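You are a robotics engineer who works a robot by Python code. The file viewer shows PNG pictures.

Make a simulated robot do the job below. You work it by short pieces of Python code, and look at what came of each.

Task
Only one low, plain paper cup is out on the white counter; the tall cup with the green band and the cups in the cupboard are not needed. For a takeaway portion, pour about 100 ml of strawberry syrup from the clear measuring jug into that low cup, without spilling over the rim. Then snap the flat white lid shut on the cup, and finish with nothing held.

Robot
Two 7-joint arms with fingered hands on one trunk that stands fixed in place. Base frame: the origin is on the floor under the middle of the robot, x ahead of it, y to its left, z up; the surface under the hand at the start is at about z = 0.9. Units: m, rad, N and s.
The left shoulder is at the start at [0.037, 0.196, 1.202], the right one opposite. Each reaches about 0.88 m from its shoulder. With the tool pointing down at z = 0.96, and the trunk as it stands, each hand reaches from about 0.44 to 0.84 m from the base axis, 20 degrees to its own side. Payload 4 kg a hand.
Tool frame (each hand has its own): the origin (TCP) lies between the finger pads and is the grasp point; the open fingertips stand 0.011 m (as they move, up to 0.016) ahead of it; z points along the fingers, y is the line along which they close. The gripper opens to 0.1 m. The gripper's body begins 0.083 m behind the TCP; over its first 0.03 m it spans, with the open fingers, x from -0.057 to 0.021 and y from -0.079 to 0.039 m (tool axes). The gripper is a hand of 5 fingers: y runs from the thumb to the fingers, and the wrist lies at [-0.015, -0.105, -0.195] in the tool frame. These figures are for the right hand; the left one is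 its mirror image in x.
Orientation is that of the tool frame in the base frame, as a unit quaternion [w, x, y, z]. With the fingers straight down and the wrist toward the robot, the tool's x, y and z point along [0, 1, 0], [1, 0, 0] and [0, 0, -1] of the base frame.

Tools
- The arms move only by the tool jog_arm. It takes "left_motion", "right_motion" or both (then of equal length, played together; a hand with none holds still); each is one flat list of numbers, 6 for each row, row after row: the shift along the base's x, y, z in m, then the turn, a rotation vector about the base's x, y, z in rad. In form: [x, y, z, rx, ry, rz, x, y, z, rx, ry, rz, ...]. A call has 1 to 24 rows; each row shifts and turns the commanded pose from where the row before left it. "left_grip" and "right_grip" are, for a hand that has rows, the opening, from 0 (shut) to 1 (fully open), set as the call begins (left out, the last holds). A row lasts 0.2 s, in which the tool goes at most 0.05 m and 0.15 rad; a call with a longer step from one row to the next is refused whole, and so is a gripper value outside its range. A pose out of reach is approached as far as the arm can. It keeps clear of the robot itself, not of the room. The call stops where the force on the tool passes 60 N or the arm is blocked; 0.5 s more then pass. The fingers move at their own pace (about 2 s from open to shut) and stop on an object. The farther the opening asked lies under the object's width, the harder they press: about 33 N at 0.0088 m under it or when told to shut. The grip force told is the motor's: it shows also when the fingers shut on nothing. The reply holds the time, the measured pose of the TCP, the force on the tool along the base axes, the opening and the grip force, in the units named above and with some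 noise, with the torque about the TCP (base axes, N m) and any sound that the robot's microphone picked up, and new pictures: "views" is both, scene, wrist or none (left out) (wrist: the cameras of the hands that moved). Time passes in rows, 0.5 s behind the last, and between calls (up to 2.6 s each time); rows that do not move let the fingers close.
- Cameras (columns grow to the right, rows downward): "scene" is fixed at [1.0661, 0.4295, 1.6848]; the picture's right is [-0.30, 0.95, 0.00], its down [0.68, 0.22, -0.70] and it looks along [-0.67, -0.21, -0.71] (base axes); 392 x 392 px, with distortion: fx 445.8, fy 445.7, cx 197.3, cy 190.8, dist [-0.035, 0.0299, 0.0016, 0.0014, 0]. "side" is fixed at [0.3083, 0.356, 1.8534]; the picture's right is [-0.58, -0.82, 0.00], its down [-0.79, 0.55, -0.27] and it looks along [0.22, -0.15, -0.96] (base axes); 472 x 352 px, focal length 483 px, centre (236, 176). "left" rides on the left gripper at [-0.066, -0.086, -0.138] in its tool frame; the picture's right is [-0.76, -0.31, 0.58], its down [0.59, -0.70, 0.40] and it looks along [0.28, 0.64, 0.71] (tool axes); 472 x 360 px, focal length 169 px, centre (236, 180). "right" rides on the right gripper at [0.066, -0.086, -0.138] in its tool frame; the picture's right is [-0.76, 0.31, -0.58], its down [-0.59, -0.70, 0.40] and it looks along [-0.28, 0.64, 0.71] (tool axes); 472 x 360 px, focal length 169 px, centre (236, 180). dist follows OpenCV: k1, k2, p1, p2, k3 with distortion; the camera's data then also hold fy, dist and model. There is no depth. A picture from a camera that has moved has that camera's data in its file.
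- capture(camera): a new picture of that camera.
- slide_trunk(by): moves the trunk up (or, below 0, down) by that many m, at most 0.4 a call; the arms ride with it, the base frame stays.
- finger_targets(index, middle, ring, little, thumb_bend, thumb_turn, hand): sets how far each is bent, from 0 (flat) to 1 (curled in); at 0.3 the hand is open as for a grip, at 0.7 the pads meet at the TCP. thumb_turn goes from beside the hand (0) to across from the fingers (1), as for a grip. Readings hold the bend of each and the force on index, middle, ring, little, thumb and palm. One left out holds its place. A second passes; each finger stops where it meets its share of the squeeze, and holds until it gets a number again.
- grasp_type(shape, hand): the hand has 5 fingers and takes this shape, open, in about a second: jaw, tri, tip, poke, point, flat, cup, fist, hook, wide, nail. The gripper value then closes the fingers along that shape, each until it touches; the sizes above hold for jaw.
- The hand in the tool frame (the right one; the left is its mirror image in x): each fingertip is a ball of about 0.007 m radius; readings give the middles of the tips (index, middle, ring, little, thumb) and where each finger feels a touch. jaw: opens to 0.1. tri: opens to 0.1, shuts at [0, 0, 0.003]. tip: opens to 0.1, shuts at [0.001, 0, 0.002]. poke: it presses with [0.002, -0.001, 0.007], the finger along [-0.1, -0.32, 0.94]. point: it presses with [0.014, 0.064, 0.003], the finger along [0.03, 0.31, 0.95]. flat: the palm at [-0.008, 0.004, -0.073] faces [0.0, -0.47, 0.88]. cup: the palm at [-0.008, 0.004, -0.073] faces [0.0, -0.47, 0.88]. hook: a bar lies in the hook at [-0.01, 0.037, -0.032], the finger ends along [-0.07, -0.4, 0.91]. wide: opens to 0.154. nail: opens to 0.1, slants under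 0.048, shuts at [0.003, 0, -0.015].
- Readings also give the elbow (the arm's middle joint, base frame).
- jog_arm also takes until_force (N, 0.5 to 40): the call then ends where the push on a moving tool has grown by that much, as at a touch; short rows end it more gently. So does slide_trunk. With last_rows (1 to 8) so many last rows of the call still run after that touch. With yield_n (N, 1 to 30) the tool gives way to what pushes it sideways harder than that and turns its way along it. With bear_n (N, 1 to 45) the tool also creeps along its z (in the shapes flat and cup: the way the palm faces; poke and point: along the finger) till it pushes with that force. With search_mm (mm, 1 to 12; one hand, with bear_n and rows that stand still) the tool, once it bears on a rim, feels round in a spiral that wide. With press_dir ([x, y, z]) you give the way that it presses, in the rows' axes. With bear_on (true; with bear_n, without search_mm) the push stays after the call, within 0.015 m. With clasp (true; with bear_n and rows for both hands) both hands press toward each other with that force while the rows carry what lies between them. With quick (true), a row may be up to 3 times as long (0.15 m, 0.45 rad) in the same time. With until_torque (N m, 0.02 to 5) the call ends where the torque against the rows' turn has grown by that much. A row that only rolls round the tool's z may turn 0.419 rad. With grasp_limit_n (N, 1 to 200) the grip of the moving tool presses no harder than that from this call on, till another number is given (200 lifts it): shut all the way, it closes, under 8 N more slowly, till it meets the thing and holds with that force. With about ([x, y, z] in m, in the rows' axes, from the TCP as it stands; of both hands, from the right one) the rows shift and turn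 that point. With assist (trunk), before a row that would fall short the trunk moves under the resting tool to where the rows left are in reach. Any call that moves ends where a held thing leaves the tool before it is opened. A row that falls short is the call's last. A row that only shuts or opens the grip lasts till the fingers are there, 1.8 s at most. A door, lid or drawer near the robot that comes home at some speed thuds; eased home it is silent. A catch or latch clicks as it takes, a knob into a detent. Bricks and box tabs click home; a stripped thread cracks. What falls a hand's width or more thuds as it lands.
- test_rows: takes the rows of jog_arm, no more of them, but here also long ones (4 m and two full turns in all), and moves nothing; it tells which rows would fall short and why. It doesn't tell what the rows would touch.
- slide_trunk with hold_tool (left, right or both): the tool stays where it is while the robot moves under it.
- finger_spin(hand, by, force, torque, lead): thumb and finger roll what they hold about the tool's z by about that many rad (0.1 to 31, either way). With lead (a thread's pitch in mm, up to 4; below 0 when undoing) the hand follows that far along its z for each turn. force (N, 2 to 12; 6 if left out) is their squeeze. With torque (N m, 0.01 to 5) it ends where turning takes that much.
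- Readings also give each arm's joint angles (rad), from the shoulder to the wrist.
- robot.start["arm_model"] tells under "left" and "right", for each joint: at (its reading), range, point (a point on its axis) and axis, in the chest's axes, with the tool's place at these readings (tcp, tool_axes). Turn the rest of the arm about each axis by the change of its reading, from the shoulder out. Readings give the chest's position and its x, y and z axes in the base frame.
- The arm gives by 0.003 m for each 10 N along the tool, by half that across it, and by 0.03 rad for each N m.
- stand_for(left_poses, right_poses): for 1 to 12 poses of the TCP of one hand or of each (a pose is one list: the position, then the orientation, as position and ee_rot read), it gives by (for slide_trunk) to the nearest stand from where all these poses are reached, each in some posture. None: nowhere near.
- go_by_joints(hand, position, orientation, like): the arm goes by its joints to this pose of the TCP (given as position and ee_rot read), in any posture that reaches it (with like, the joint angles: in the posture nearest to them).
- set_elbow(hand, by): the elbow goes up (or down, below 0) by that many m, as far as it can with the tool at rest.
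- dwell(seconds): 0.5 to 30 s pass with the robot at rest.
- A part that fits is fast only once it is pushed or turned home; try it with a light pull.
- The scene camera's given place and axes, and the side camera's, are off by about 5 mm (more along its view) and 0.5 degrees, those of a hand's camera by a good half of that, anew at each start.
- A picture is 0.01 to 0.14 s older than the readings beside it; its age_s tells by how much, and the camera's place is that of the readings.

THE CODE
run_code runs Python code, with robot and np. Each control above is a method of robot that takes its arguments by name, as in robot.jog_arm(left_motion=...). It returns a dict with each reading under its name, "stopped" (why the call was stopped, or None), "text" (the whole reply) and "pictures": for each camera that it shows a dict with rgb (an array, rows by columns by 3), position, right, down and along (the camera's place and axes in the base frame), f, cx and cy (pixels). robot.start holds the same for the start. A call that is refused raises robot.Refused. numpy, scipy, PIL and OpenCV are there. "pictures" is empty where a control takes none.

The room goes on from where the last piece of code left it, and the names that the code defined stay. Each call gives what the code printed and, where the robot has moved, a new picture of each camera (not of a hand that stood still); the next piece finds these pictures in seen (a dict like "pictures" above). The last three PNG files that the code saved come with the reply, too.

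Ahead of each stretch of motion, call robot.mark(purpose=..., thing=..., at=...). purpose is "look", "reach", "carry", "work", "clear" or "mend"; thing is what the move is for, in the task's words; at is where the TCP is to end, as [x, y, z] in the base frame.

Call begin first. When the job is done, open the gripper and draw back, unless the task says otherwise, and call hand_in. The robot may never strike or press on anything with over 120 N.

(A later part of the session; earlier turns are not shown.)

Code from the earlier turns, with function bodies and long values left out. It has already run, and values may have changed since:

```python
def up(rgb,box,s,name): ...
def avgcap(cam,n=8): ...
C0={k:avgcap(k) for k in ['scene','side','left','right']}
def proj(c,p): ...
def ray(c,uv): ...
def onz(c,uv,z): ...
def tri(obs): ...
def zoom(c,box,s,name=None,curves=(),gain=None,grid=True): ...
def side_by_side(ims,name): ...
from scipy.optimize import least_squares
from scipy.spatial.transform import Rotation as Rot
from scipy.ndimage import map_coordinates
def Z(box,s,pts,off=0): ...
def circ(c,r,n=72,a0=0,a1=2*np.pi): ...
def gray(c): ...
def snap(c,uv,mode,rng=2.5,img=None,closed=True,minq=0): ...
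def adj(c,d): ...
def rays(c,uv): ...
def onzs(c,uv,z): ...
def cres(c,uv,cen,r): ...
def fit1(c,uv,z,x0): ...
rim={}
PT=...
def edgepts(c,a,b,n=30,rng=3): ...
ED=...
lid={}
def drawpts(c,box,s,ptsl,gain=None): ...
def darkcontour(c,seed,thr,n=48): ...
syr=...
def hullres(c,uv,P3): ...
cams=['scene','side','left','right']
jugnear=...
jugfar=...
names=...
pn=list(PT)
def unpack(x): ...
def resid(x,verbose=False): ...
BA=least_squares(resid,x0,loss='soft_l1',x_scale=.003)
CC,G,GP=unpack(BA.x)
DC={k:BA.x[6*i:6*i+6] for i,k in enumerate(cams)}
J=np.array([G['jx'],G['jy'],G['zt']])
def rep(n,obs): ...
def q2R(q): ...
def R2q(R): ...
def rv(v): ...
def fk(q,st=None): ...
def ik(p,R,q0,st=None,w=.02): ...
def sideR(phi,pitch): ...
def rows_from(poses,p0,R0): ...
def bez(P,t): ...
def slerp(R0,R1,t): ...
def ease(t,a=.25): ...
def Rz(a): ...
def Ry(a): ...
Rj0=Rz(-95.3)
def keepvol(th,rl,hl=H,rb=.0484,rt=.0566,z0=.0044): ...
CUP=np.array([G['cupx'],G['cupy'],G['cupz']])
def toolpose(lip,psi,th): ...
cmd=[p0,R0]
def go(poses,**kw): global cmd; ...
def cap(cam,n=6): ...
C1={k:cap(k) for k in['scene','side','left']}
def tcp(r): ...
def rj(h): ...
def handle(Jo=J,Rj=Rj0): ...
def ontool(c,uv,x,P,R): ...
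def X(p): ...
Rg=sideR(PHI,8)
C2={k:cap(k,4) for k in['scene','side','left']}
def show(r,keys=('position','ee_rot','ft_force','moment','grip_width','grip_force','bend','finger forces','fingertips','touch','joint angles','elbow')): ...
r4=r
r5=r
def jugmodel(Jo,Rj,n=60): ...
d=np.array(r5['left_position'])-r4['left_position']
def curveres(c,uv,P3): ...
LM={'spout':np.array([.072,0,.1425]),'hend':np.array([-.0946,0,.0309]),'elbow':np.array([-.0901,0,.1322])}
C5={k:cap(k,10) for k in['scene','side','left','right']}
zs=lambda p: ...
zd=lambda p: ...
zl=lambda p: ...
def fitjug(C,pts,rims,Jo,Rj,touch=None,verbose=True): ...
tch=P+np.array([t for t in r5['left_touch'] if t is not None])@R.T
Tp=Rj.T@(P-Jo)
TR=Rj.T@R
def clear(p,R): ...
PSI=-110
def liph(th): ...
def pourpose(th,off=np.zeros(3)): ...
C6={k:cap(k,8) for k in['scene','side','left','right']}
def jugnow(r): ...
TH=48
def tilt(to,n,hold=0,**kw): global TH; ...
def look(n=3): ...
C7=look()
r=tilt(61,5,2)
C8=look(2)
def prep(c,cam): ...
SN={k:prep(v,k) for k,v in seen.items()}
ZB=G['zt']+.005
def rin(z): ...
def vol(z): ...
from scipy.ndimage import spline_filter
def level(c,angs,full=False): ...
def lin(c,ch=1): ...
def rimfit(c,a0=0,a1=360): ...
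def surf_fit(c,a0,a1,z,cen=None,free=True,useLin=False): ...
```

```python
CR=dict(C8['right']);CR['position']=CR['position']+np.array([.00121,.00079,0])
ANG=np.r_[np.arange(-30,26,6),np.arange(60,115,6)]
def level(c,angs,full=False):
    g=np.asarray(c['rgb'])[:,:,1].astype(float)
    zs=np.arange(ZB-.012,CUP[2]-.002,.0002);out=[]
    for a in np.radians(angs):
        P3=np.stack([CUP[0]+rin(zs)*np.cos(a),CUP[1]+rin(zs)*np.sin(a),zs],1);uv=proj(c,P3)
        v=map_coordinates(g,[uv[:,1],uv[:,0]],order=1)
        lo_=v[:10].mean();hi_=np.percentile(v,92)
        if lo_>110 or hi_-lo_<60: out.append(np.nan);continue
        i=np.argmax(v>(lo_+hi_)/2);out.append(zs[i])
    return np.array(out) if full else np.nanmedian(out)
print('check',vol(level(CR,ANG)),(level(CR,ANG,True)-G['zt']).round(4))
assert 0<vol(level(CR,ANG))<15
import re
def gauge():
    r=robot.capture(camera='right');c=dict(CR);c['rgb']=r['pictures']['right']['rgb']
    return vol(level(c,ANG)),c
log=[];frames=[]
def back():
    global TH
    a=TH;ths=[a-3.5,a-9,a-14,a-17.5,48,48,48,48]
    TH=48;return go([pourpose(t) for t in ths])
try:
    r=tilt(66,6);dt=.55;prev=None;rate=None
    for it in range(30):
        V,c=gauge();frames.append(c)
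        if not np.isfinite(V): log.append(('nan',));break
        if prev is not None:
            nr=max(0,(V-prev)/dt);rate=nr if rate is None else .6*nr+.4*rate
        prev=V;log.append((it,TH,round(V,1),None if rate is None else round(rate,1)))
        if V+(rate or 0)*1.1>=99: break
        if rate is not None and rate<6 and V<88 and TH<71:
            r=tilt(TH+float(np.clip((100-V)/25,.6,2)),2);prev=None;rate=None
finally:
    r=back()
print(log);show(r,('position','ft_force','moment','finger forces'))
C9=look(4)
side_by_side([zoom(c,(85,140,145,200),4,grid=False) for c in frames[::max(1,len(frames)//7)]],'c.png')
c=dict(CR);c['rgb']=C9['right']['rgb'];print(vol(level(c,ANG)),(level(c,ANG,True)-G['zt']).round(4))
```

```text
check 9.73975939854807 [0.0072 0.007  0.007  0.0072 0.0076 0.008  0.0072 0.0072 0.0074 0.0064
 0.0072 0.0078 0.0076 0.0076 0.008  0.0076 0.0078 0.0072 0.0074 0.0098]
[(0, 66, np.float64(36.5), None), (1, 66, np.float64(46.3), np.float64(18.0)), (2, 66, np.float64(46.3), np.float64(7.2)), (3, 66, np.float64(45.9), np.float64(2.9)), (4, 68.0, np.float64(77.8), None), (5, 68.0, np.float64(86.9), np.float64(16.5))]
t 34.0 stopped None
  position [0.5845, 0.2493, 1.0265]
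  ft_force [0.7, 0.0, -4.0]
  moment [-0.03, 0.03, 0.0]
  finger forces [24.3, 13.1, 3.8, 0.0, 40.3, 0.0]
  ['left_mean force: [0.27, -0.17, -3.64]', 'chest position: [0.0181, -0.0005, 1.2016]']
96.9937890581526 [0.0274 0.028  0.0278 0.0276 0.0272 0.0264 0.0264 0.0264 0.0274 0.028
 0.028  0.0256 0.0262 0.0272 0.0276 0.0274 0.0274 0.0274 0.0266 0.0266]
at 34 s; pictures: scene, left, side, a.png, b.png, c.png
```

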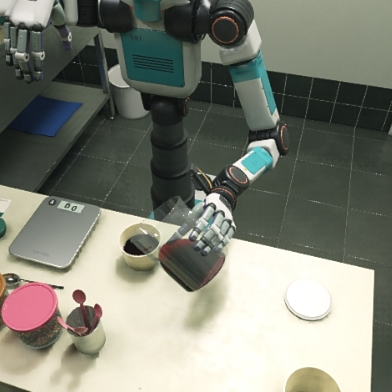

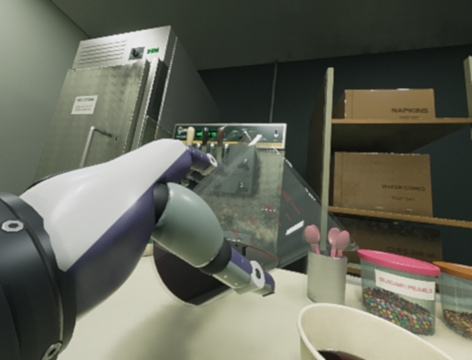

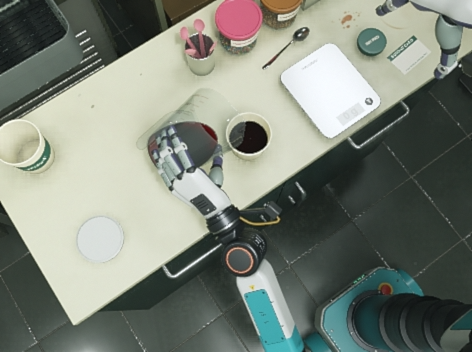

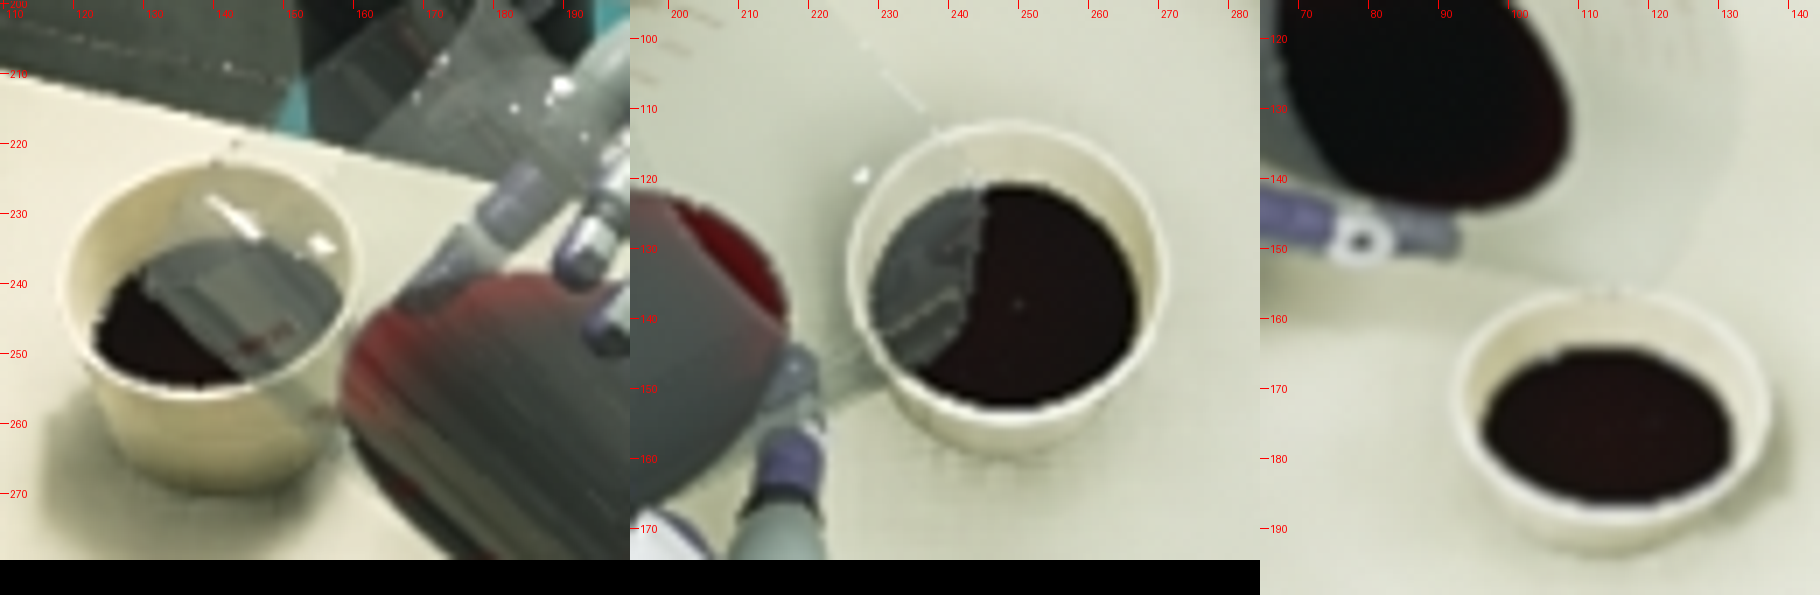

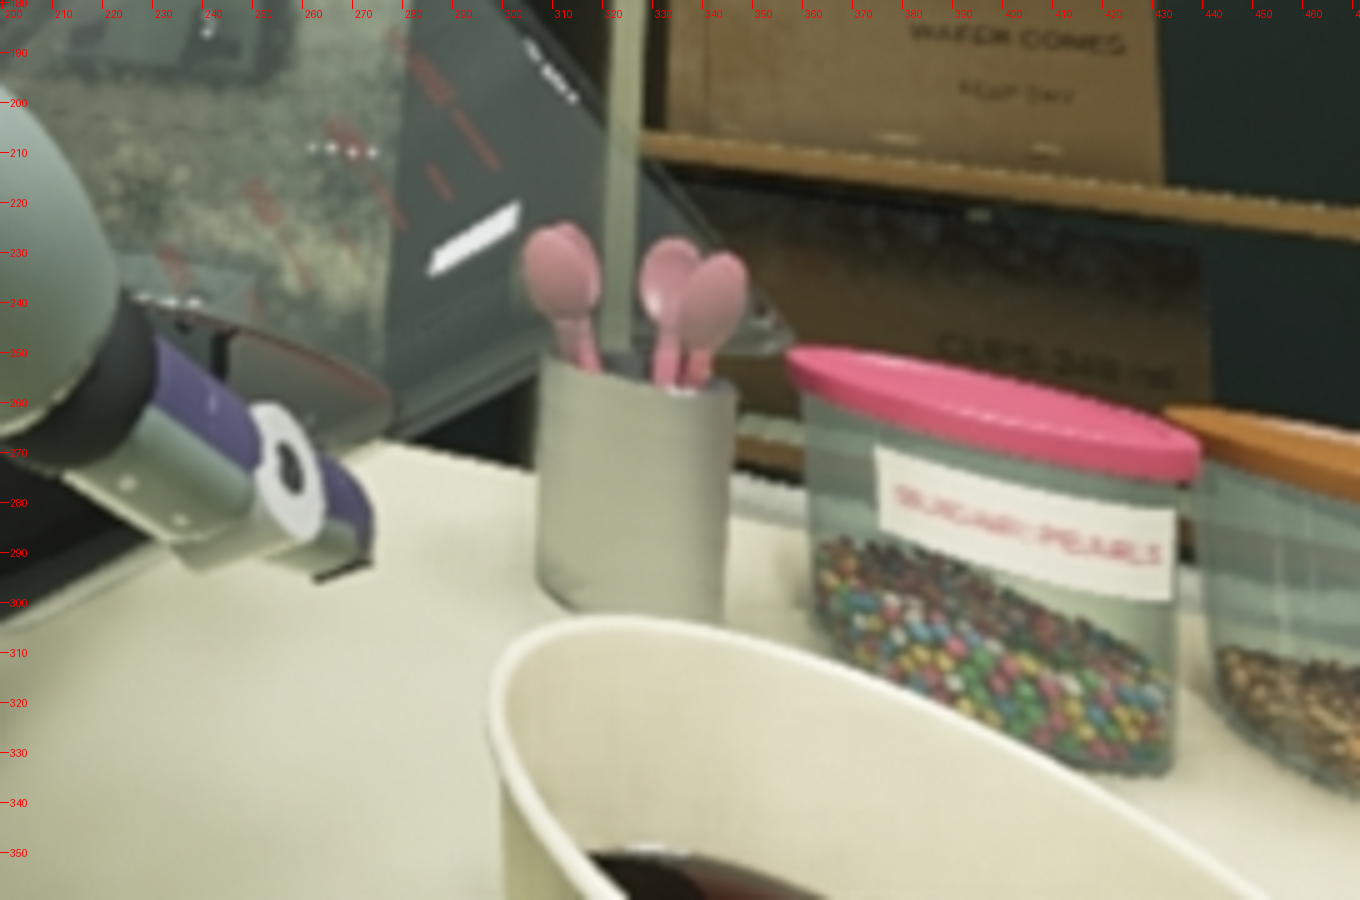

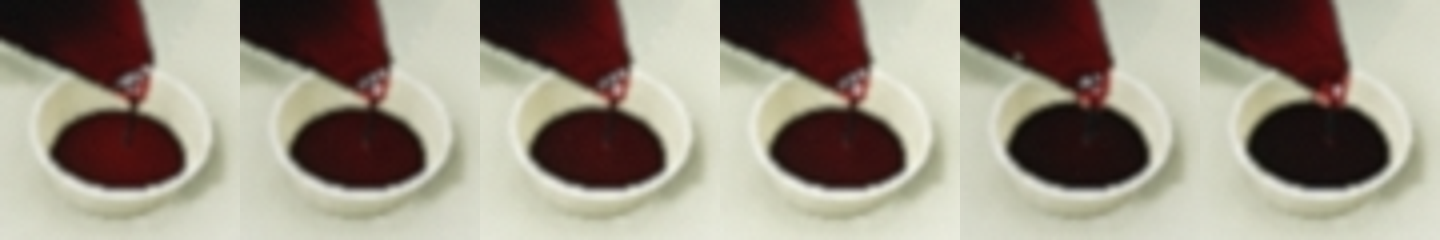

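```python
C9={k:cap(k,8) for k in['scene','side','left','right']}
for k,a0,a1 in[('side',-150,-20),('side',-150,70),('right',-50,125),('scene',120,310)]:
    c=C9[k];cen=rimfit(c);print(k,(cen-CUP[:2]).round(4))
    for fr in(True,False):
        for ul in(False,True):
            z,r_,n,e=surf_fit(c,a0,a1,G['zt']+.028,cen,fr,ul);print('  free',fr,'lin',ul,round(z-G['zt'],4),round(r_,4),n,round(e,2),'ml',round(vol(z)))
cv=[circ(np.r_[CUP[:2],G['zt']+.028],rin(G['zt']+.028),50),circ(CUP,G['cupr'],50)]
side_by_side([zoom(C9['scene'],(112,215,168,275),11,curves=cv),zoom(C9['side'],(220,106,278,164),11,curves=cv),zoom(C9['right'],(88,150,142,198),11,curves=cv)],'a.png')
```

```text
side [ 0.0002 -0.0002]
  free True lin False 0.0288 0.0386 24 0.21 ml 103
  free True lin True 0.0287 0.0393 24 0.25 ml 103
  free False lin False 0.0287 0.0386 24 0.23 ml 103
  free False lin True 0.0304 0.0388 24 0.27 ml 111
side [ 0.0002 -0.0002]
  free True lin False 0.0282 0.039 24 0.28 ml 101
  free True lin True 0.0286 0.0395 24 0.26 ml 103
  free False lin False 0.0293 0.0387 24 0.28 ml 106
  free False lin True 0.0308 0.0388 24 0.3 ml 113
right [-0.0011 -0.0008]
  free True lin False 0.0272 0.0381 24 0.14 ml 96
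  free True lin True 0.0287 0.039 24 0.14 ml 103
  free False lin False 0.0266 0.0383 24 0.15 ml 93
  free False lin True 0.0296 0.0387 24 0.14 ml 107
scene [ 0.0001 -0.0001]
  free True lin False 0.0314 0.0373 23 0.42 ml 116
  free True lin True 0.0299 0.039 20 0.4 ml 109
  free False lin False 0.0295 0.0387 22 0.46 ml 107
  free False lin True 0.0302 0.0388 21 0.54 ml 110
at 34 s; pictures: a.png
```

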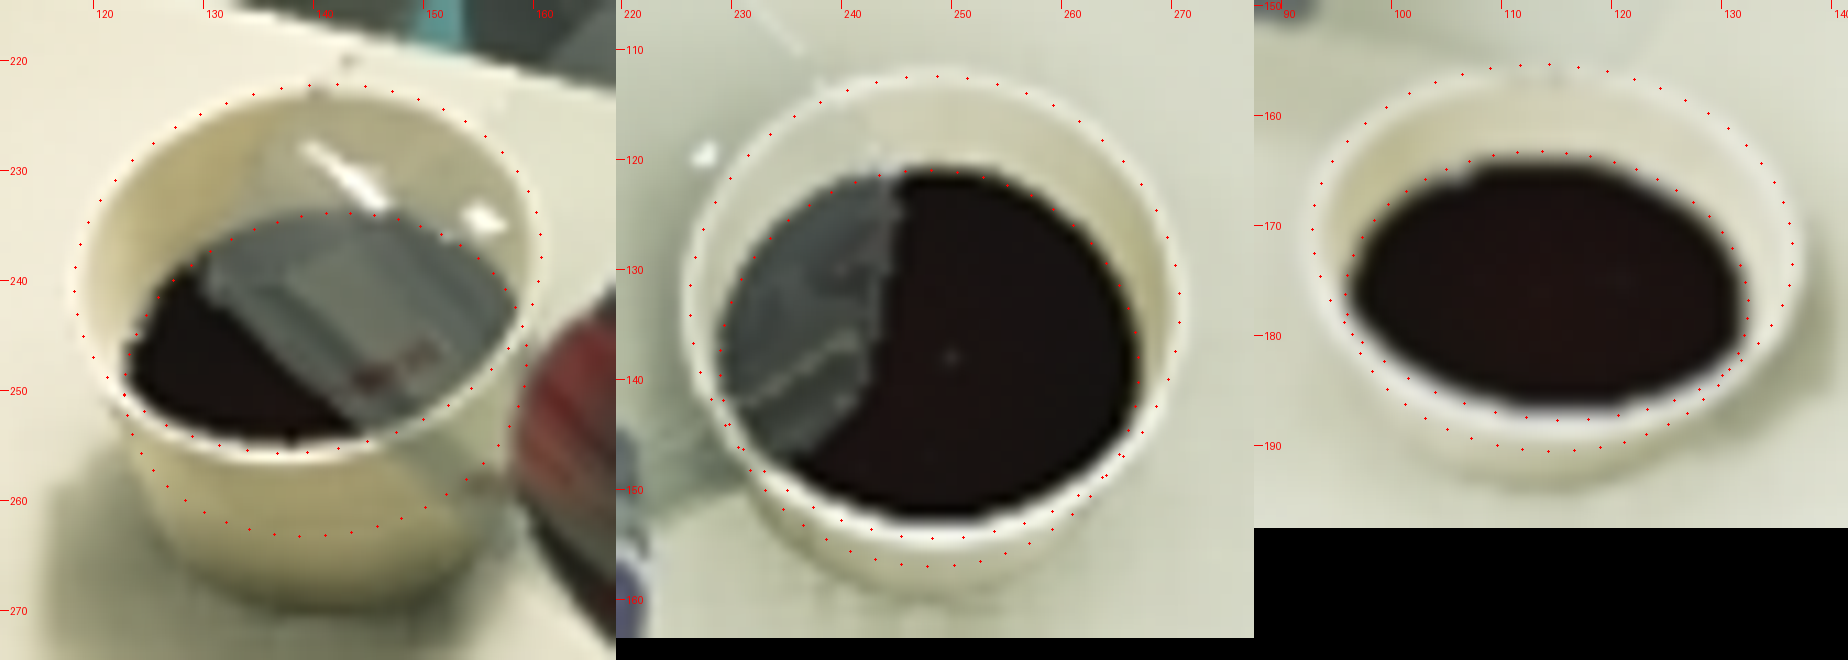

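```python
# close views of the cup rim in the left camera
def ridgefit(c,dz=-.003):
    x=np.r_[CUP[:2],CUP[2]+dz]
    best=None
    uv=proj(c,circ(x,G['cupr'],90));m=(uv[:,0]>5)&(uv[:,0]<464)&(uv[:,1]<353)
    g=gray(c);gf=spline_filter(g,3);pts=[]
    t=np.roll(uv,-1,0)-np.roll(uv,1,0);t/=np.linalg.norm(t,axis=1)[:,None];n=np.stack([t[:,1],-t[:,0]],1)
    s=np.arange(-6,6.01,.1)
    for p,nn in zip(uv[m],n[m]):
        f=lambda o:map_coordinates(gf,(p+np.outer(s+o,nn)).T[::-1],order=3,prefilter=False,mode='nearest')
        mid=(f(-.7)+f(0)+f(.7))/3
        q=np.minimum(mid-f(3),mid-f(-3));i=np.argmax(q)
        if q[i]>8 and 0<i<len(s)-1:
            # centre between the two edges
            e=f(-.5)-f(.5);a=max(0,i-35);b=min(len(s),i+36)
            i0=a+np.argmin(e[a:i]);i1=i+np.argmax(e[i:b]);pts.append(p+nn*(s[i0]+s[i1])/2)
    return np.array(pts)
LR={n:(C['left'],ridgefit(C['left'])) for n,C in[('6',C6),('7',C7),('8',C8),('9',C9)]}
side_by_side([drawpts(c,(290,270,472,360),5,[p]) for c,p in(LR['7'],LR['9'])],'a.png')
side_by_side([zoom(C1['left'],(0,115,130,205),7,gain=(100,255)),zoom(C2['left'],(0,75,70,160),7,gain=(100,255))],'b.png')
C1s=darkcontour(C1['left'],(255,245),85)
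side_by_side([drawpts(C1['left'],(200,195,290,300),8,[C1s]),zoom(C1['side'],(70,208,132,270),12,gain=(100,255))],'c.png')
```

```text
at 34 s; pictures: a.png, b.png, c.png
```

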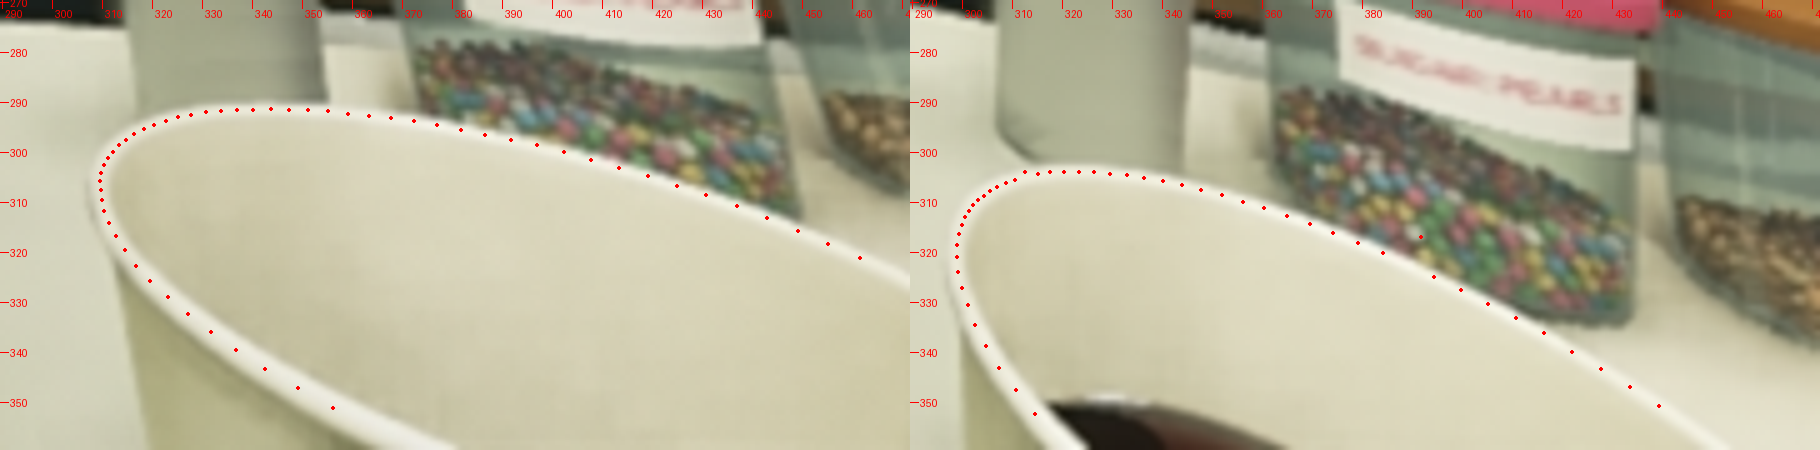

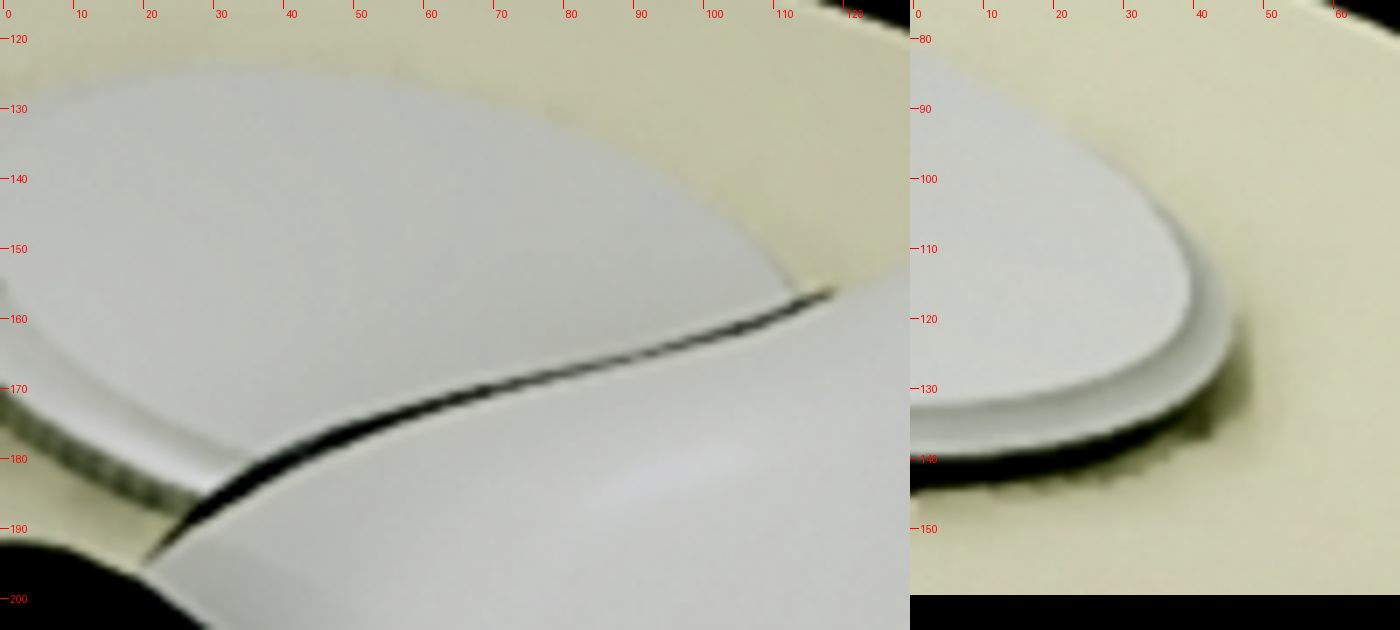

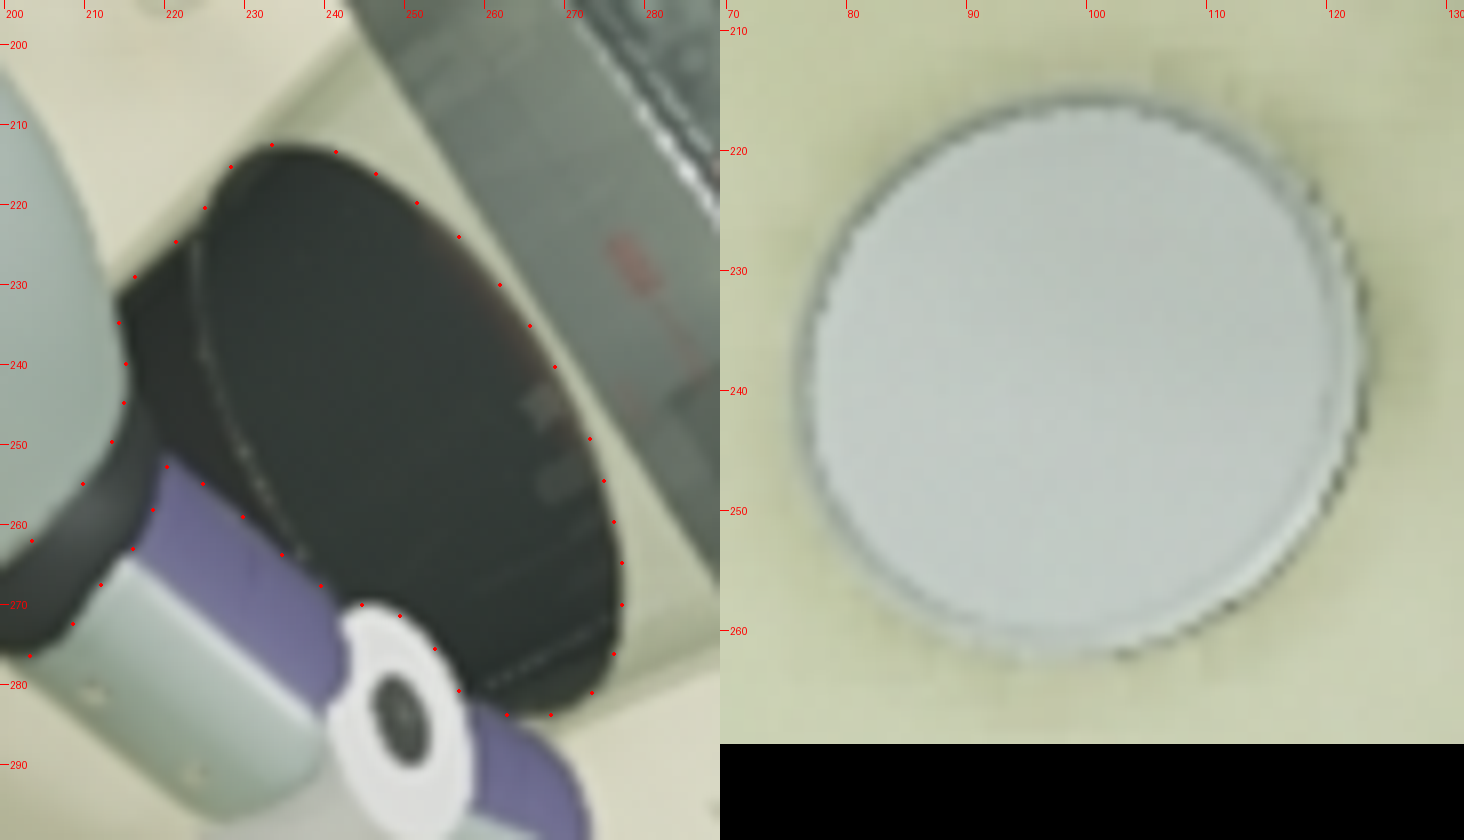

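```python
def adjc(c,d):
    A=np.stack([c['right'],c['down'],c['along']],1);return adj(c,np.r_[A@d[:3],A@d[3:]])
def blueness(c):
    a=np.asarray(c['rgb']).astype(float);return 100+ (a[:,:,2]-a[:,:,1])*2
c=C1['left']
l1far=snap(c,Z((0,115),7,[(30,103),(90,86),(160,73),(240,66),(320,67),(400,75),(480,92),(560,118),(640,157),(710,205),(770,262)]),'abs',2,img=blueness(c),closed=False)
l1near=Z((0,115),7,[(30,322),(70,358),(120,392),(180,425),(235,447)])
l1sk=snap(c,Z((0,115),7,[(15,392),(60,423),(110,452),(160,477),(195,492)]),'abs',1.5,closed=False)
l1bot=Z((0,115),7,[(15,424),(60,452),(110,480),(160,506)])
c=C2['left']
l2top=snap(c,Z((0,75),7,[(925,405),(980,404),(1040,398),(1100,383),(1150,358),(1180,325),(1191,285),(1183,245)],910),'abs',1.5,closed=False)
l2far=snap(c,Z((0,75),7,[(925,58),(980,88),(1040,124),(1100,165)],910),'abs',2,img=blueness(c),closed=False)
l2sk=snap(c,Z((0,75),7,[(925,455),(980,455),(1040,451),(1100,438),(1150,418),(1195,388),(1222,355)],910),'abs',1.5,closed=False)
l2bot=snap(c,Z((0,75),7,[(925,492),(980,488),(1040,483),(1100,472),(1150,452)],910),'abs',1.5,closed=False)
s1=C1s[(C1s[:,0]>226)&((C1s[:,1]<250)|(C1s[:,0]>261))]
x=fit1(C1['side'],lid['side'],.9107,[.56,.5,.042])
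lside=snap(C0['side']|{'rgb':C1['side']['rgb']},proj(C1['side'],circ([x[0],x[1],.9107],x[2],40)),'down',1.2,minq=3)
ed1=np.vstack([edgepts(C1['left'],(246,198),(300,285),8)])
edl1=edgepts(C1['left'],(10,76),(120,115),8)
ed6=edgepts(C6['left'],(275,267),(303,273),4,2);ed7=edgepts(C7['left'],(278,273),(312,275),4,2)
names2=names+['skr','skz','cupz2']
def unpack2(x):
    cc={k:adj(C0[k],x[6*i:6*i+6]) for i,k in enumerate(cams)};dl=x[12:18];cc['left']=adjc(C0['left'],dl)
    p=dict(zip(names2,x[24:24+len(names2)]));pts=dict(zip(pn,x[24+len(names2):24+len(names2)+3*len(pn)].reshape(-1,3)))
    return cc,p,pts,dl
EX={'1':C1['left'],'2':C2['left'],'6':C6['left'],'7':C7['left'],'8':C8['left'],'9':C9['left']}
def resid2(x,verbose=False):
    cc,p,pts,dl=unpack2(x);R=[]
    def add(n,r):
        R.append(np.ravel(r))
        if verbose: print(n,np.round(np.sqrt(np.mean(np.square(r))),2),end='; ')
    jit=x[-6*len(EX):].reshape(-1,6);ex={k:adjc(c,dl+j) for (k,c),j in zip(EX.items(),jit)}
    add('jit',np.r_[jit[:,:3].ravel()/.0004,jit[:,3:].ravel()/.002])
    for i,k in enumerate(cams):
        s=1 if i<2 else .6
        add('prior'+k,np.r_[x[6*i:6*i+3]/(.004*s),x[6*i+3:6*i+6]/(.007*s)])
    add('zt',[(p['zt']-.9)/.004])
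    for n in pn:
        for k,uv in PT[n].items(): add(n+k,(proj(cc[k],pts[n])[0]-uv)/.4)
    add('onT',[(pts['corner'][2]-p['zt'])/.001,(pts['spot'][2]-p['zt'])/.001,(pts['button'][2]-pts['zero'][2])/.001,(pts['logo'][2]-pts['zero'][2])/.001])
    add('spot1',(proj(ex['1'],pts['spot'])[0]-Z((140,110),5,[(748,932)])[0])/.5)
    add('spot6',[0])
    cu=np.array([p['cupx'],p['cupy'],p['cupz']])
    for k,uv in rim.items(): add('rim'+k,cres(cc[k],uv,cu,p['cupr'])/.4)
    for k,(c,uv) in LR.items(): add('rim'+k,curveres(ex[k],uv,circ(cu+[0,0,p['cupz2']],p['cupr'],200))/1.2)
    add('cz2',[p['cupz2']/.0005])
    li=np.array([p['lidx'],p['lidy'],p['lidz']])
    add('lidsc',cres(cc['scene'],lid['scene'],li,p['lidr'])/.6);add('lidsd',cres(cc['side'],lside,li,p['lidr'])/.6)
    top=circ(li,p['lidr'],200);sk=circ([li[0],li[1],p['skz']],p['skr'],200);bo=circ([li[0],li[1],p['zt']],p['skr'],200)
    add('l1far',curveres(ex['1'],l1far,top)/1);add('l1near',curveres(ex['1'],l1near,top)/1.5);add('l1sk',curveres(ex['1'],l1sk,sk)/1);add('l1bot',curveres(ex['1'],l1bot,bo)/1)
    add('l2top',curveres(ex['2'],np.vstack([l2top,l2far]),top)/1);add('l2sk',curveres(ex['2'],l2sk,sk)/1);add('l2bot',curveres(ex['2'],l2bot,bo)/1)
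    add('skr',[(p['skr']-.046)/.002])
    S_=np.vstack([circ([p['jx'],p['jy'],p['sz0']],p['sr0'],90),circ([p['jx'],p['jy'],p['sz1']],p['sr1'],90)])
    for k,uv in syr.items(): add('syr'+k,hullres(cc[k],uv,S_)/(.8 if k in('scene','side') else 1.5))
    add('syr1',curveres(ex['1'],s1,S_[90:])/1)
    for D in(jugnear,jugfar):
        for k,uv in D.items(): add('jug'+k,cres(cc[k],uv,np.array([p['jx'],p['jy'],p['jz']]),p['jr'])/.8)
    for e,v in ED.items():
        for k,uv in v.items():
            w=onzs(cc[k],uv,p['zt']);add(e+k,(w[:,1 if e=='left' else 0]-p['e'+e])/.002)
    add('ed1',(onzs(ex['1'],ed1,p['zt'])[:,0]-p['efar'])/.003);add('edl1',(onzs(ex['1'],edl1,p['zt'])[:,1]-p['eleft'])/.003)
    return np.concatenate(R)
x0=np.r_[BA.x[:24+len(names)],.046,.906,0,BA.x[24+len(names):],np.zeros(6*len(EX))];x0[12:18]=0
BA2=least_squares(resid2,x0,loss='soft_l1',x_scale=.003,max_nfev=40)
CC2,G2,GP2,DL=unpack2(BA2.x);resid2(BA2.x,True);print()
sd=np.sqrt(np.diag(np.linalg.inv(BA2.jac.T@BA2.jac)))
for n,s in zip(names2,sd[24:]):print(n,round(G2[n],4),round(s,4),'was',round(G.get(n,0),4))
print(BA2.x[:24].reshape(4,6).round(4))
```

```text
jit 0.49; priorscene 1.26; priorside 0.64; priorleft 0.67; priorright 0.67; zt 0.07; cornerscene 0.11; cornerside 0.15; cornerleft 0.12; spotscene 0.12; spotside 0.28; spotleft 0.56; buttonscene 0.26; buttonside 0.19; buttonright 0.15; zeroscene 0.49; zeroside 0.43; zeroright 0.04; logoscene 0.56; logoside 0.62; onT 0.18; spot1 0.19; spot6 0.0; rimscene 0.26; rimside 0.23; rimleft 0.25; rimright 0.21; rim6 0.22; rim7 0.16; rim8 0.77; rim9 0.75; cz2 0.03; lidsc 0.22; lidsd 0.21; l1far 1.07; l1near 0.36; l1sk 0.19; l1bot 0.66; l2top 0.29; l2sk 0.26; l2bot 0.35; skr 0.04; syrscene 0.75; syrside 0.23; syrleft 0.28; syrright 0.36; syr1 0.25; jugscene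 0.4; jugside 0.57; jugscene 0.38; jugside 0.47; nearscene 0.15; leftscene 0.07; leftside 0.06; leftleft 0.16; farside 0.11; farscene 0.08; farleft 0.72; farright 0.34; ed1 1.28; edl1 0.09; 
zt 0.8997 0.001 was 0.9016
cupx 0.5541 0.0008 was 0.5546
cupy 0.1449 0.0008 was 0.1467
cupz 0.9612 0.0008 was 0.9627
cupr 0.0435 0.0001 was 0.0436
lidx 0.5605 0.0007 was 0.5605
lidy 0.4974 0.0009 was 0.4998
lidz 0.9095 0.0011 was 0.9107
lidr 0.0418 0.0002 was 0.0418
jx 0.726 0.0009 was 0.7267
jy 0.3375 0.0008 was 0.3399
sz0 0.9047 0.0018 was 0.906
sr0 0.0484 0.0005 was 0.0484
sz1 0.9425 0.001 was 0.9435
sr1 0.0506 0.0003 was 0.0508
jz 1.0471 0.0012 was 1.0483
jr 0.0579 0.0004 was 0.058
enear 0.4505 0.0011 was 0.4509
eleft 0.6225 0.0011 was 0.6251
efar 0.8745 0.0013 was 0.8758
skr 0.0459 0.0005 was 0
skz 0.9045 0.0012 was 0
cupz2 -0.0 0.0005 was 0
[[-0.0032 -0.0036 -0.0013 -0.0058 -0.0054 -0.018 ]
 [-0.0008 -0.0005 -0.0021  0.0007  0.0101 -0.0015]
 [ 0.0023 -0.0011  0.0022  0.0006  0.0015  0.0033]
 [ 0.0019 -0.0016 -0.0012 -0.0032  0.0037 -0.0005]]
at 34 s; pictures: none, as the robot has not moved
```

```python
def cap(cam,n=6):
    c=avgcap(cam,n)
    if cam in('scene','side'): return CC2[cam]|{'rgb':c['rgb']}
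    c['cx']-=.5;c['cy']-=.5
    return adjc(c,DL) if cam=='left' else adj(c,BA2.x[18:24])
Gold=G;G=G2;CUP=np.array([G['cupx'],G['cupy'],G['cupz']]);Jold=J;J=np.array([G['jx'],G['jy'],G['zt']]);ZB=G['zt']+.005
H=G['jz']-G['zt']
C5n={'scene':CC2['scene']|{'rgb':C5['scene']['rgb']},'side':CC2['side']|{'rgb':C5['side']['rgb']},'left':adjc(C5['left'],DL)}
for n,obs in {'hend':{'scene':(258.3,367.5),'side':(79.3,147),'left':(251.7,146.8)},'elbow':{'scene':(263,339),'side':(64.5,127)}}.items():
    p,e=tri([(CC2[c],np.array(u,float)) for c,u in obs.items()]);print(n,(Rj0.T@(p-J)).round(4));LM[n]=Rj0.T@(p-J)
p,e=tri([(adjc(C1['left'],DL),Z((140,110),5,[(1130,760)])[0]),(CC2['side'],np.array((141.7,82))),(CC2['scene'],np.array((166,302)))]);print('spout',(Rj0.T@(p-J)).round(4),e);LM['spout']=Rj0.T@(p-J)
Jo,Rj=fitjug(C5n,{('scene','spout'):zs([(66,338)])[0],('scene','hend'):zs([(958,912)])[0],('scene','elbow'):zs([(1003,655)])[0],
('side','spout'):zd([(913,180)])[0],('side','hend'):zd([(303,922)])[0],('side','elbow'):zd([(128,675)])[0],('left','spout'):zl([(1620,750)])[0]},
{'side':zd([(480,705),(560,703),(694,665),(780,600),(850,510),(215,420),(235,330),(300,215),(440,110),(570,88),(675,100),(240,520)]),
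'left':zl([(1070,113),(1130,175),(1330,370),(1480,540)])},J+d,Rj0)
print(Jo-J-d,'up',Rj[:,2],np.degrees(Rot.from_matrix(Rj0.T@Rj).as_rotvec()))
t=(tch-Jo)@Rj;print((np.hypot(t[:,0],t[:,1])-rj(t[:,2])).round(4))
P5,R5=tcp(r5);Tp2=Rj.T@(P5-Jo);TR2=Rj.T@R5;print(Tp,Tp2)
P,R=tcp(r);Rjn=R@TR2.T;Jn=P-Rjn@Tp2
Cn={'scene':CC2['scene']|{'rgb':C9['scene']['rgb']},'side':CC2['side']|{'rgb':C9['side']['rgb']},'left':adjc(C9['left'],DL)}
side_by_side([zoom(Cn['scene'],(110,170,270,310),5,curves=jugmodel(Jn,Rjn)),zoom(Cn['left'],(130,100,380,320),4,curves=jugmodel(Jn,Rjn))],'a.png')
```

```text
hend [-0.0944  0.0001  0.0313]
elbow [-0.09   -0.0003  0.1328]
spout [0.0715 0.0028 0.1446] [array([-0.33, -1.16]), array([0.41, 0.29]), array([-0.39,  0.18])]
res [ 0.6  0.5  1.1  0.1 -0.8 -1.7  0.7 -0.   0.5 -0.2 -0.8 -0.7  1.2  0.6
 -0.2 -0.4 -0.2 -0.3  0.3  0.4 -0.2  0.1 -0.3 -0.9 -0.2 -0.1  0.6 -0.7
  0.5  0.9  0.7]
[ 0.00212702 -0.00665688 -0.00027635] up [0.05495677 0.01062562 0.9984322 ] [-3.09671839 -0.84128569  2.08766928]
[ 0.0003 -0.0008 -0.0008  0.0056]
[ 0.00057155 -0.00592017  0.07747222] [-0.00165066 -0.00390778  0.07768833]
at 34 s; pictures: a.png
```

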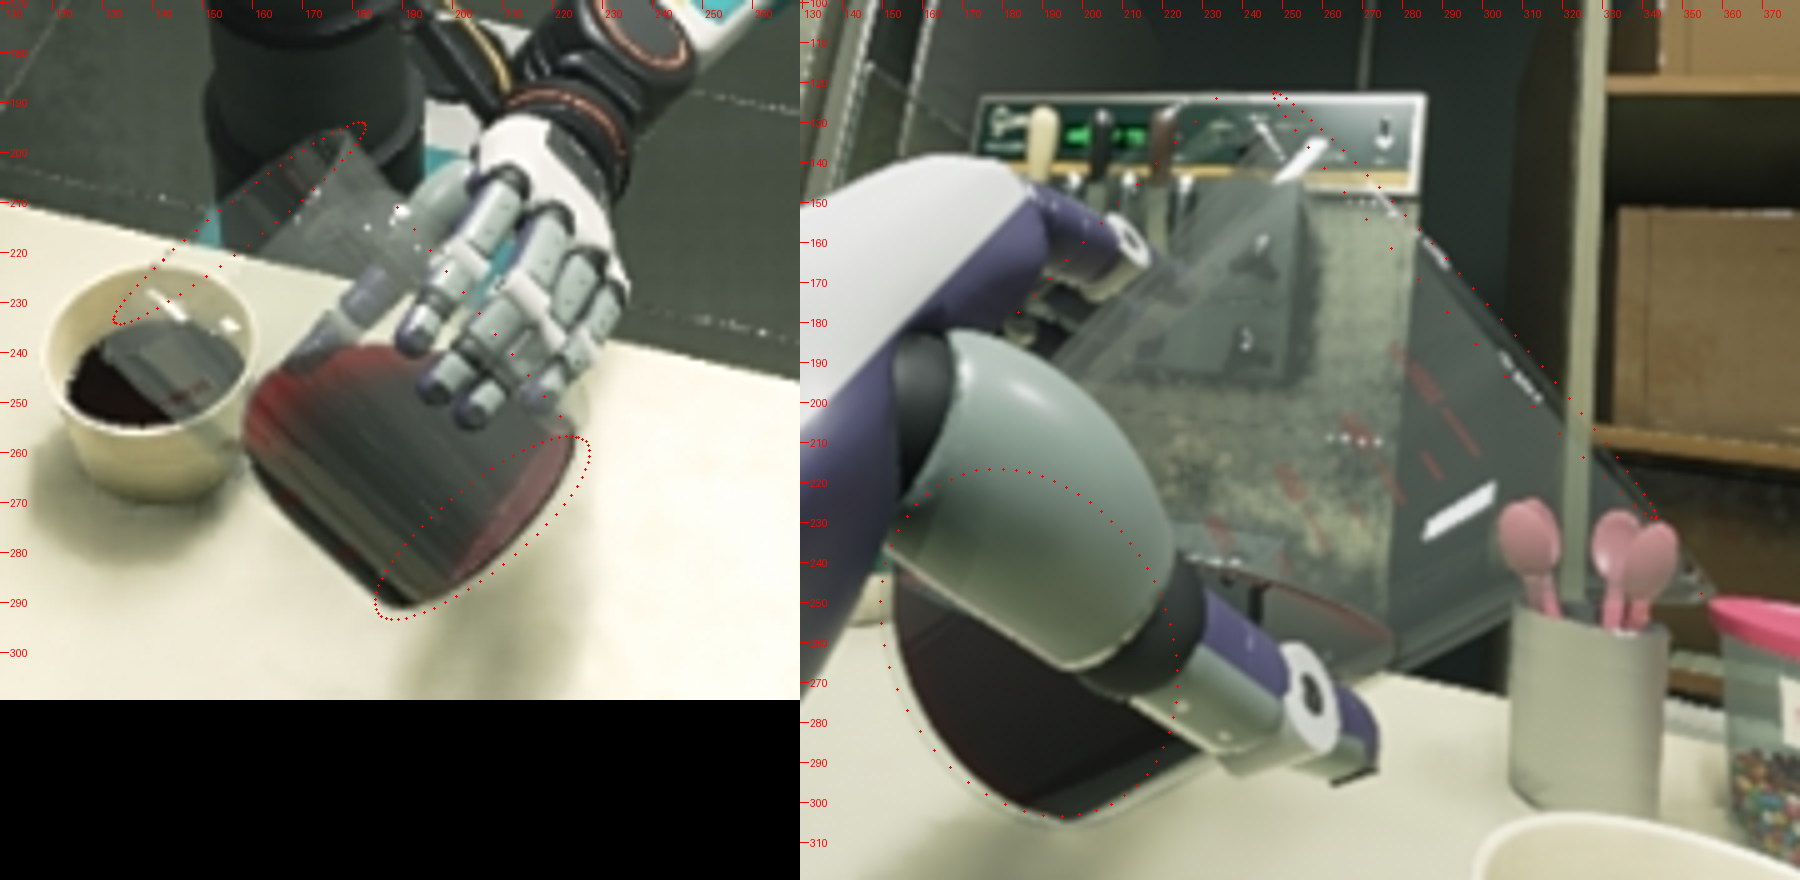

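```python
TR3=Ry(2)@TR2;Tp=Tp2+[-.002,0,0]
Rfull=Rj0@TR3;Rset=slerp(Rg,Rfull,.7)
TRold=TR;TR=TR3
pset=J+Rj0@Tp
print('set',pset,np.degrees(Rot.from_matrix(Rset@Rg.T).as_rotvec()))
q,e=ik(pset,Rset,np.array(r4['left_joint angles']));pts=fk(q,r4)[2];a,b=pts[4],pts[5];print('forearm axis z at edge',(a+(b-a)*(.4505-a[0])/(b[0]-a[0])).round(3),b.round(3))
pts=fk(r4['left_joint angles'],r4)[2];a,b=pts[4],pts[5];print(' at grasp',(a+(b-a)*(.4505-a[0])/(b[0]-a[0])).round(3),b.round(3))
pa,Ra=cmd;pb=pset+[0,0,.012]
N=20;poses=[]
Rup=Rz(PSI)@TRold
for i in range(1,N+1):
    s=ease(i/N,.3)
    Ru=slerp(Rup,Rset,np.clip((s-.15)/.8,0,1));k=np.clip((.75-s)/.75,0,1);k=k*k*(2-k)
    ax=(Ru@TRold.T)[:,1]
    poses.append((bez([pa,pa+[.015,.04,.02],pb+[-.02,-.012,.055],pb],s),rv(ax*np.radians(48)*k)@Ru))
cl=[clear(*p) for p in poses];print([(float(c[0]),float(c[2])) for c in cl])
rows=rows_from(poses,*cmd);mx=np.linalg.norm(np.reshape(rows,(-1,2,3)),axis=2).max(0);print(mx)
t=robot.test_rows(left_motion=rows)['text'];print(t)
assert 'every row' in t and mx[1]<.15 and min(c[0] for c in cl)>.008
robot.mark(purpose='carry',thing='clear measuring jug',at=[float(v) for v in pset])
r=go(poses+[poses[-1]]*2);show(r)
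C10={k:cap(k,4) for k in['scene','side']}
P,R=tcp(r);Rjn=R@TR.T;Jn=P-Rjn@Tp
side_by_side([zoom(C10['scene'],(150,250,290,392),5,curves=jugmodel(Jn,Rjn),gain=(100,255)),zoom(C10['side'],(45,50,175,170),6,curves=jugmodel(Jn,Rjn),gain=(60,240))],'a.png')
pts=fk(r['left_joint angles'],r)[2];a,b=pts[4],pts[5];print('forearm',(a+(b-a)*(.4505-a[0])/(b[0]-a[0])).round(3),b.round(3))
```

```text
set [0.72245357 0.34145939 0.97740865] [ 1.72306114 -2.30083556 -1.55835955]
forearm axis z at edge [0.45  0.287 0.96 ] [0.506 0.292 0.979]
 at grasp [0.45  0.274 0.965] [0.514 0.28  0.988]
[(0.018, 0.032), (0.02, 0.033), (0.023, 0.034), (0.029, 0.035), (0.036, 0.038), (0.044, 0.04), (0.055, 0.043), (0.066, 0.046), (0.078, 0.049), (0.09, 0.051), (0.088, 0.052), (0.081, 0.051), (0.074, 0.046), (0.067, 0.039), (0.059, 0.032), (0.054, 0.025), (0.049, 0.019), (0.048, 0.015), (0.047, 0.012), (0.047, 0.011)]
[0.01486413 0.10858177]
every row is in reach
left fingertips at the last pose, as now bent (base frame): [[0.737, 0.397, 0.998], [0.739, 0.394, 0.98], [0.734, 0.395, 0.964], [0.712, 0.402, 0.952], [0.707, 0.28, 0.991]]
t 38.7 stopped None
  position [0.7213, 0.3421, 0.9901]
  ee_rot [0.664, 0.115, 0.735, -0.078]
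  ft_force [0.5, -0.5, -3.9]
  moment [0.0, 0.03, 0.0]
  grip_width 0.0982
  grip_force 33.1
  bend [0.28, 0.32, 0.32, 0.31, 0.3, 0.96]
  finger forces [23.8, 13.2, 3.7, 0.0, 37.9, 0.0]
  fingertips [[-0.0059, 0.0583, -0.0007], [0.0138, 0.0542, 0.0038], [0.0274, 0.0539, 0.0013], [0.0431, 0.0522, -0.0207], [-0.0035, -0.0627, 0.0025]]
  touch [[-0.0073, 0.0482, -0.0163], [0.0131, 0.0514, 0.0031], [0.0282, 0.0487, -0.0045], None, [-0.003, -0.059, 0.0026]]
  joint angles [0.466, 0.211, 0.045, 1.518, -0.482, -0.527, 2.098]
  elbow [0.1977, 0.271, 0.9061]
  ['left_mean force: [0.33, -0.26, -3.97]', 'chest position: [0.0182, -0.0004, 1.202]']
forearm [0.45  0.289 0.97 ] [0.504 0.293 0.99 ]
at 41 s; pictures: scene, left, side, a.png
```

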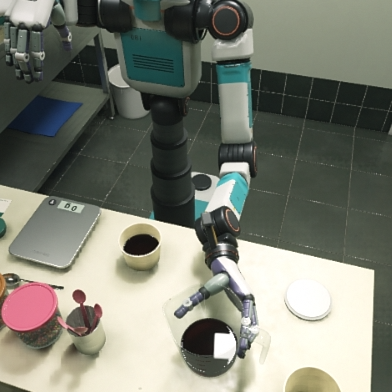

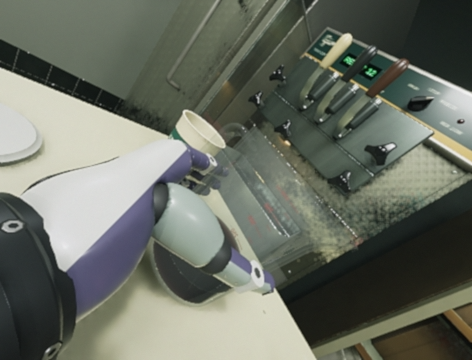

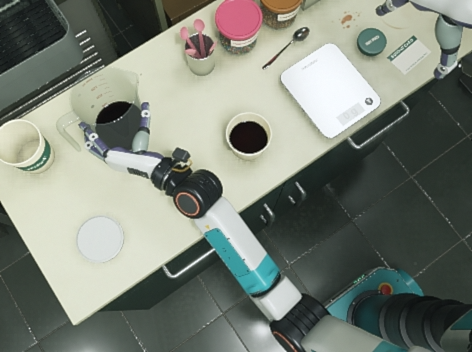

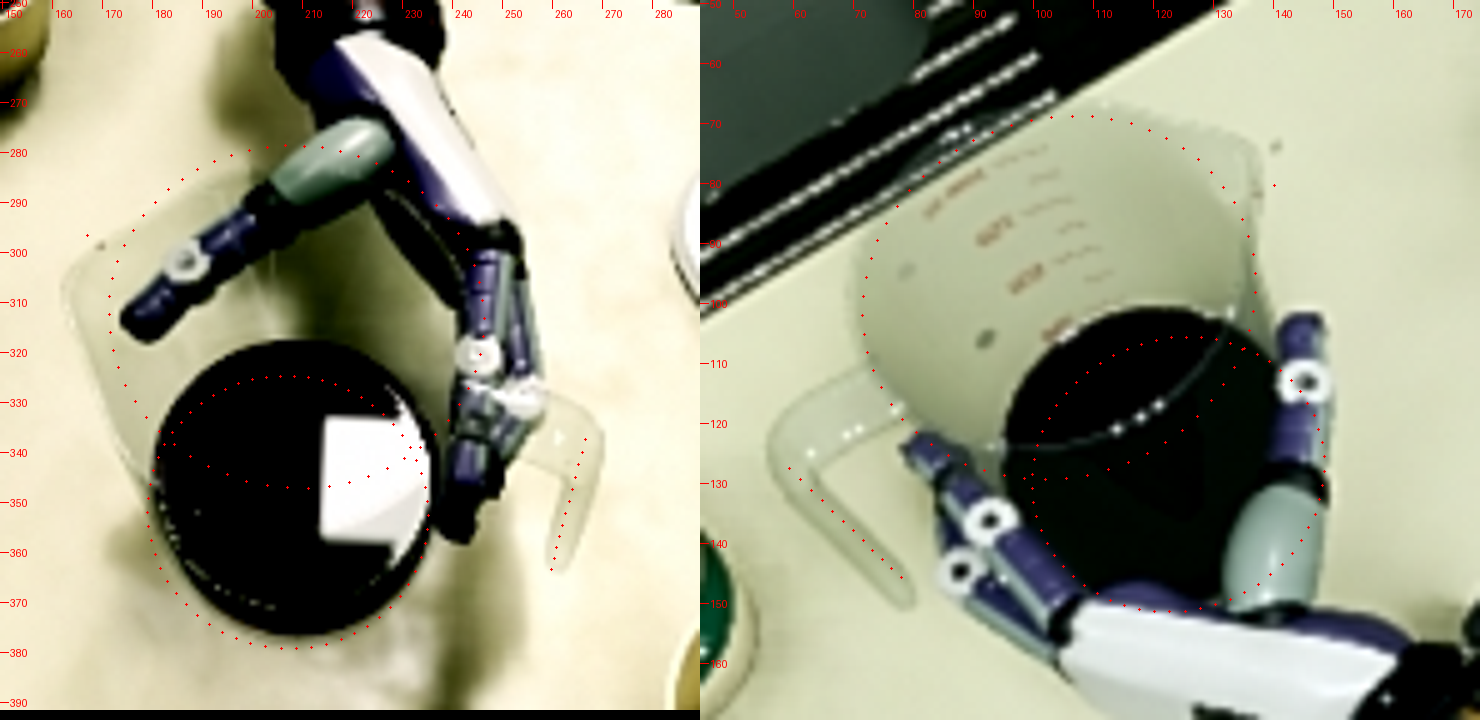

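```python
r=robot.dwell(seconds=1.5);print([l for l in r['text'].split('\n') if 'mean' in l])
pa,Ra=cmd
poses=[(pa+[0,0,-.003*i],Ra) for i in range(1,7)]
r=go(poses,until_force=5.0);show(r)
```

```text
['left_mean force: [-0.07, -0.04, -3.94]', 'right_mean force: [0.04, -0.2, -0.01]']
t 43.9 stopped stopped in row 6 (left hand): the force on the tool changed by as much as was asked; the commanded pose now lies on the row's line, as far along as the tool got
  position [0.7208, 0.343, 0.9778]
  ee_rot [0.666, 0.115, 0.733, -0.077]
  ft_force [-0.7, -0.9, -0.1]
  moment [-0.06, -0.13, 0.0]
  grip_width 0.0983
  grip_force 33.4
  bend [0.29, 0.32, 0.33, 0.31, 0.3, 0.96]
  finger forces [25.4, 13.2, 3.9, 0.1, 39.3, 0.0]
  fingertips [[-0.0059, 0.0583, -0.0007], [0.0121, 0.0526, 0.0027], [0.0277, 0.0542, 0.0008], [0.0431, 0.0522, -0.0207], [-0.0042, -0.0631, 0.0036]]
  touch [[-0.0086, 0.0478, -0.0161], [0.0106, 0.0506, 0.0031], [0.0276, 0.0477, -0.0035], None, [-0.0045, -0.0591, 0.0032]]
  joint angles [0.456, 0.23, 0.017, 1.491, -0.539, -0.504, 2.189]
  elbow [0.1941, 0.2742, 0.9073]
  ['chest position: [0.0177, -0.0007, 1.2021]', "stopped in row 6 (left hand): the force on the tool changed by as much as was asked; the commanded pose now lies on the row's line, as far along as the tool got"]
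at 44 s; pictures: scene, left, side
```

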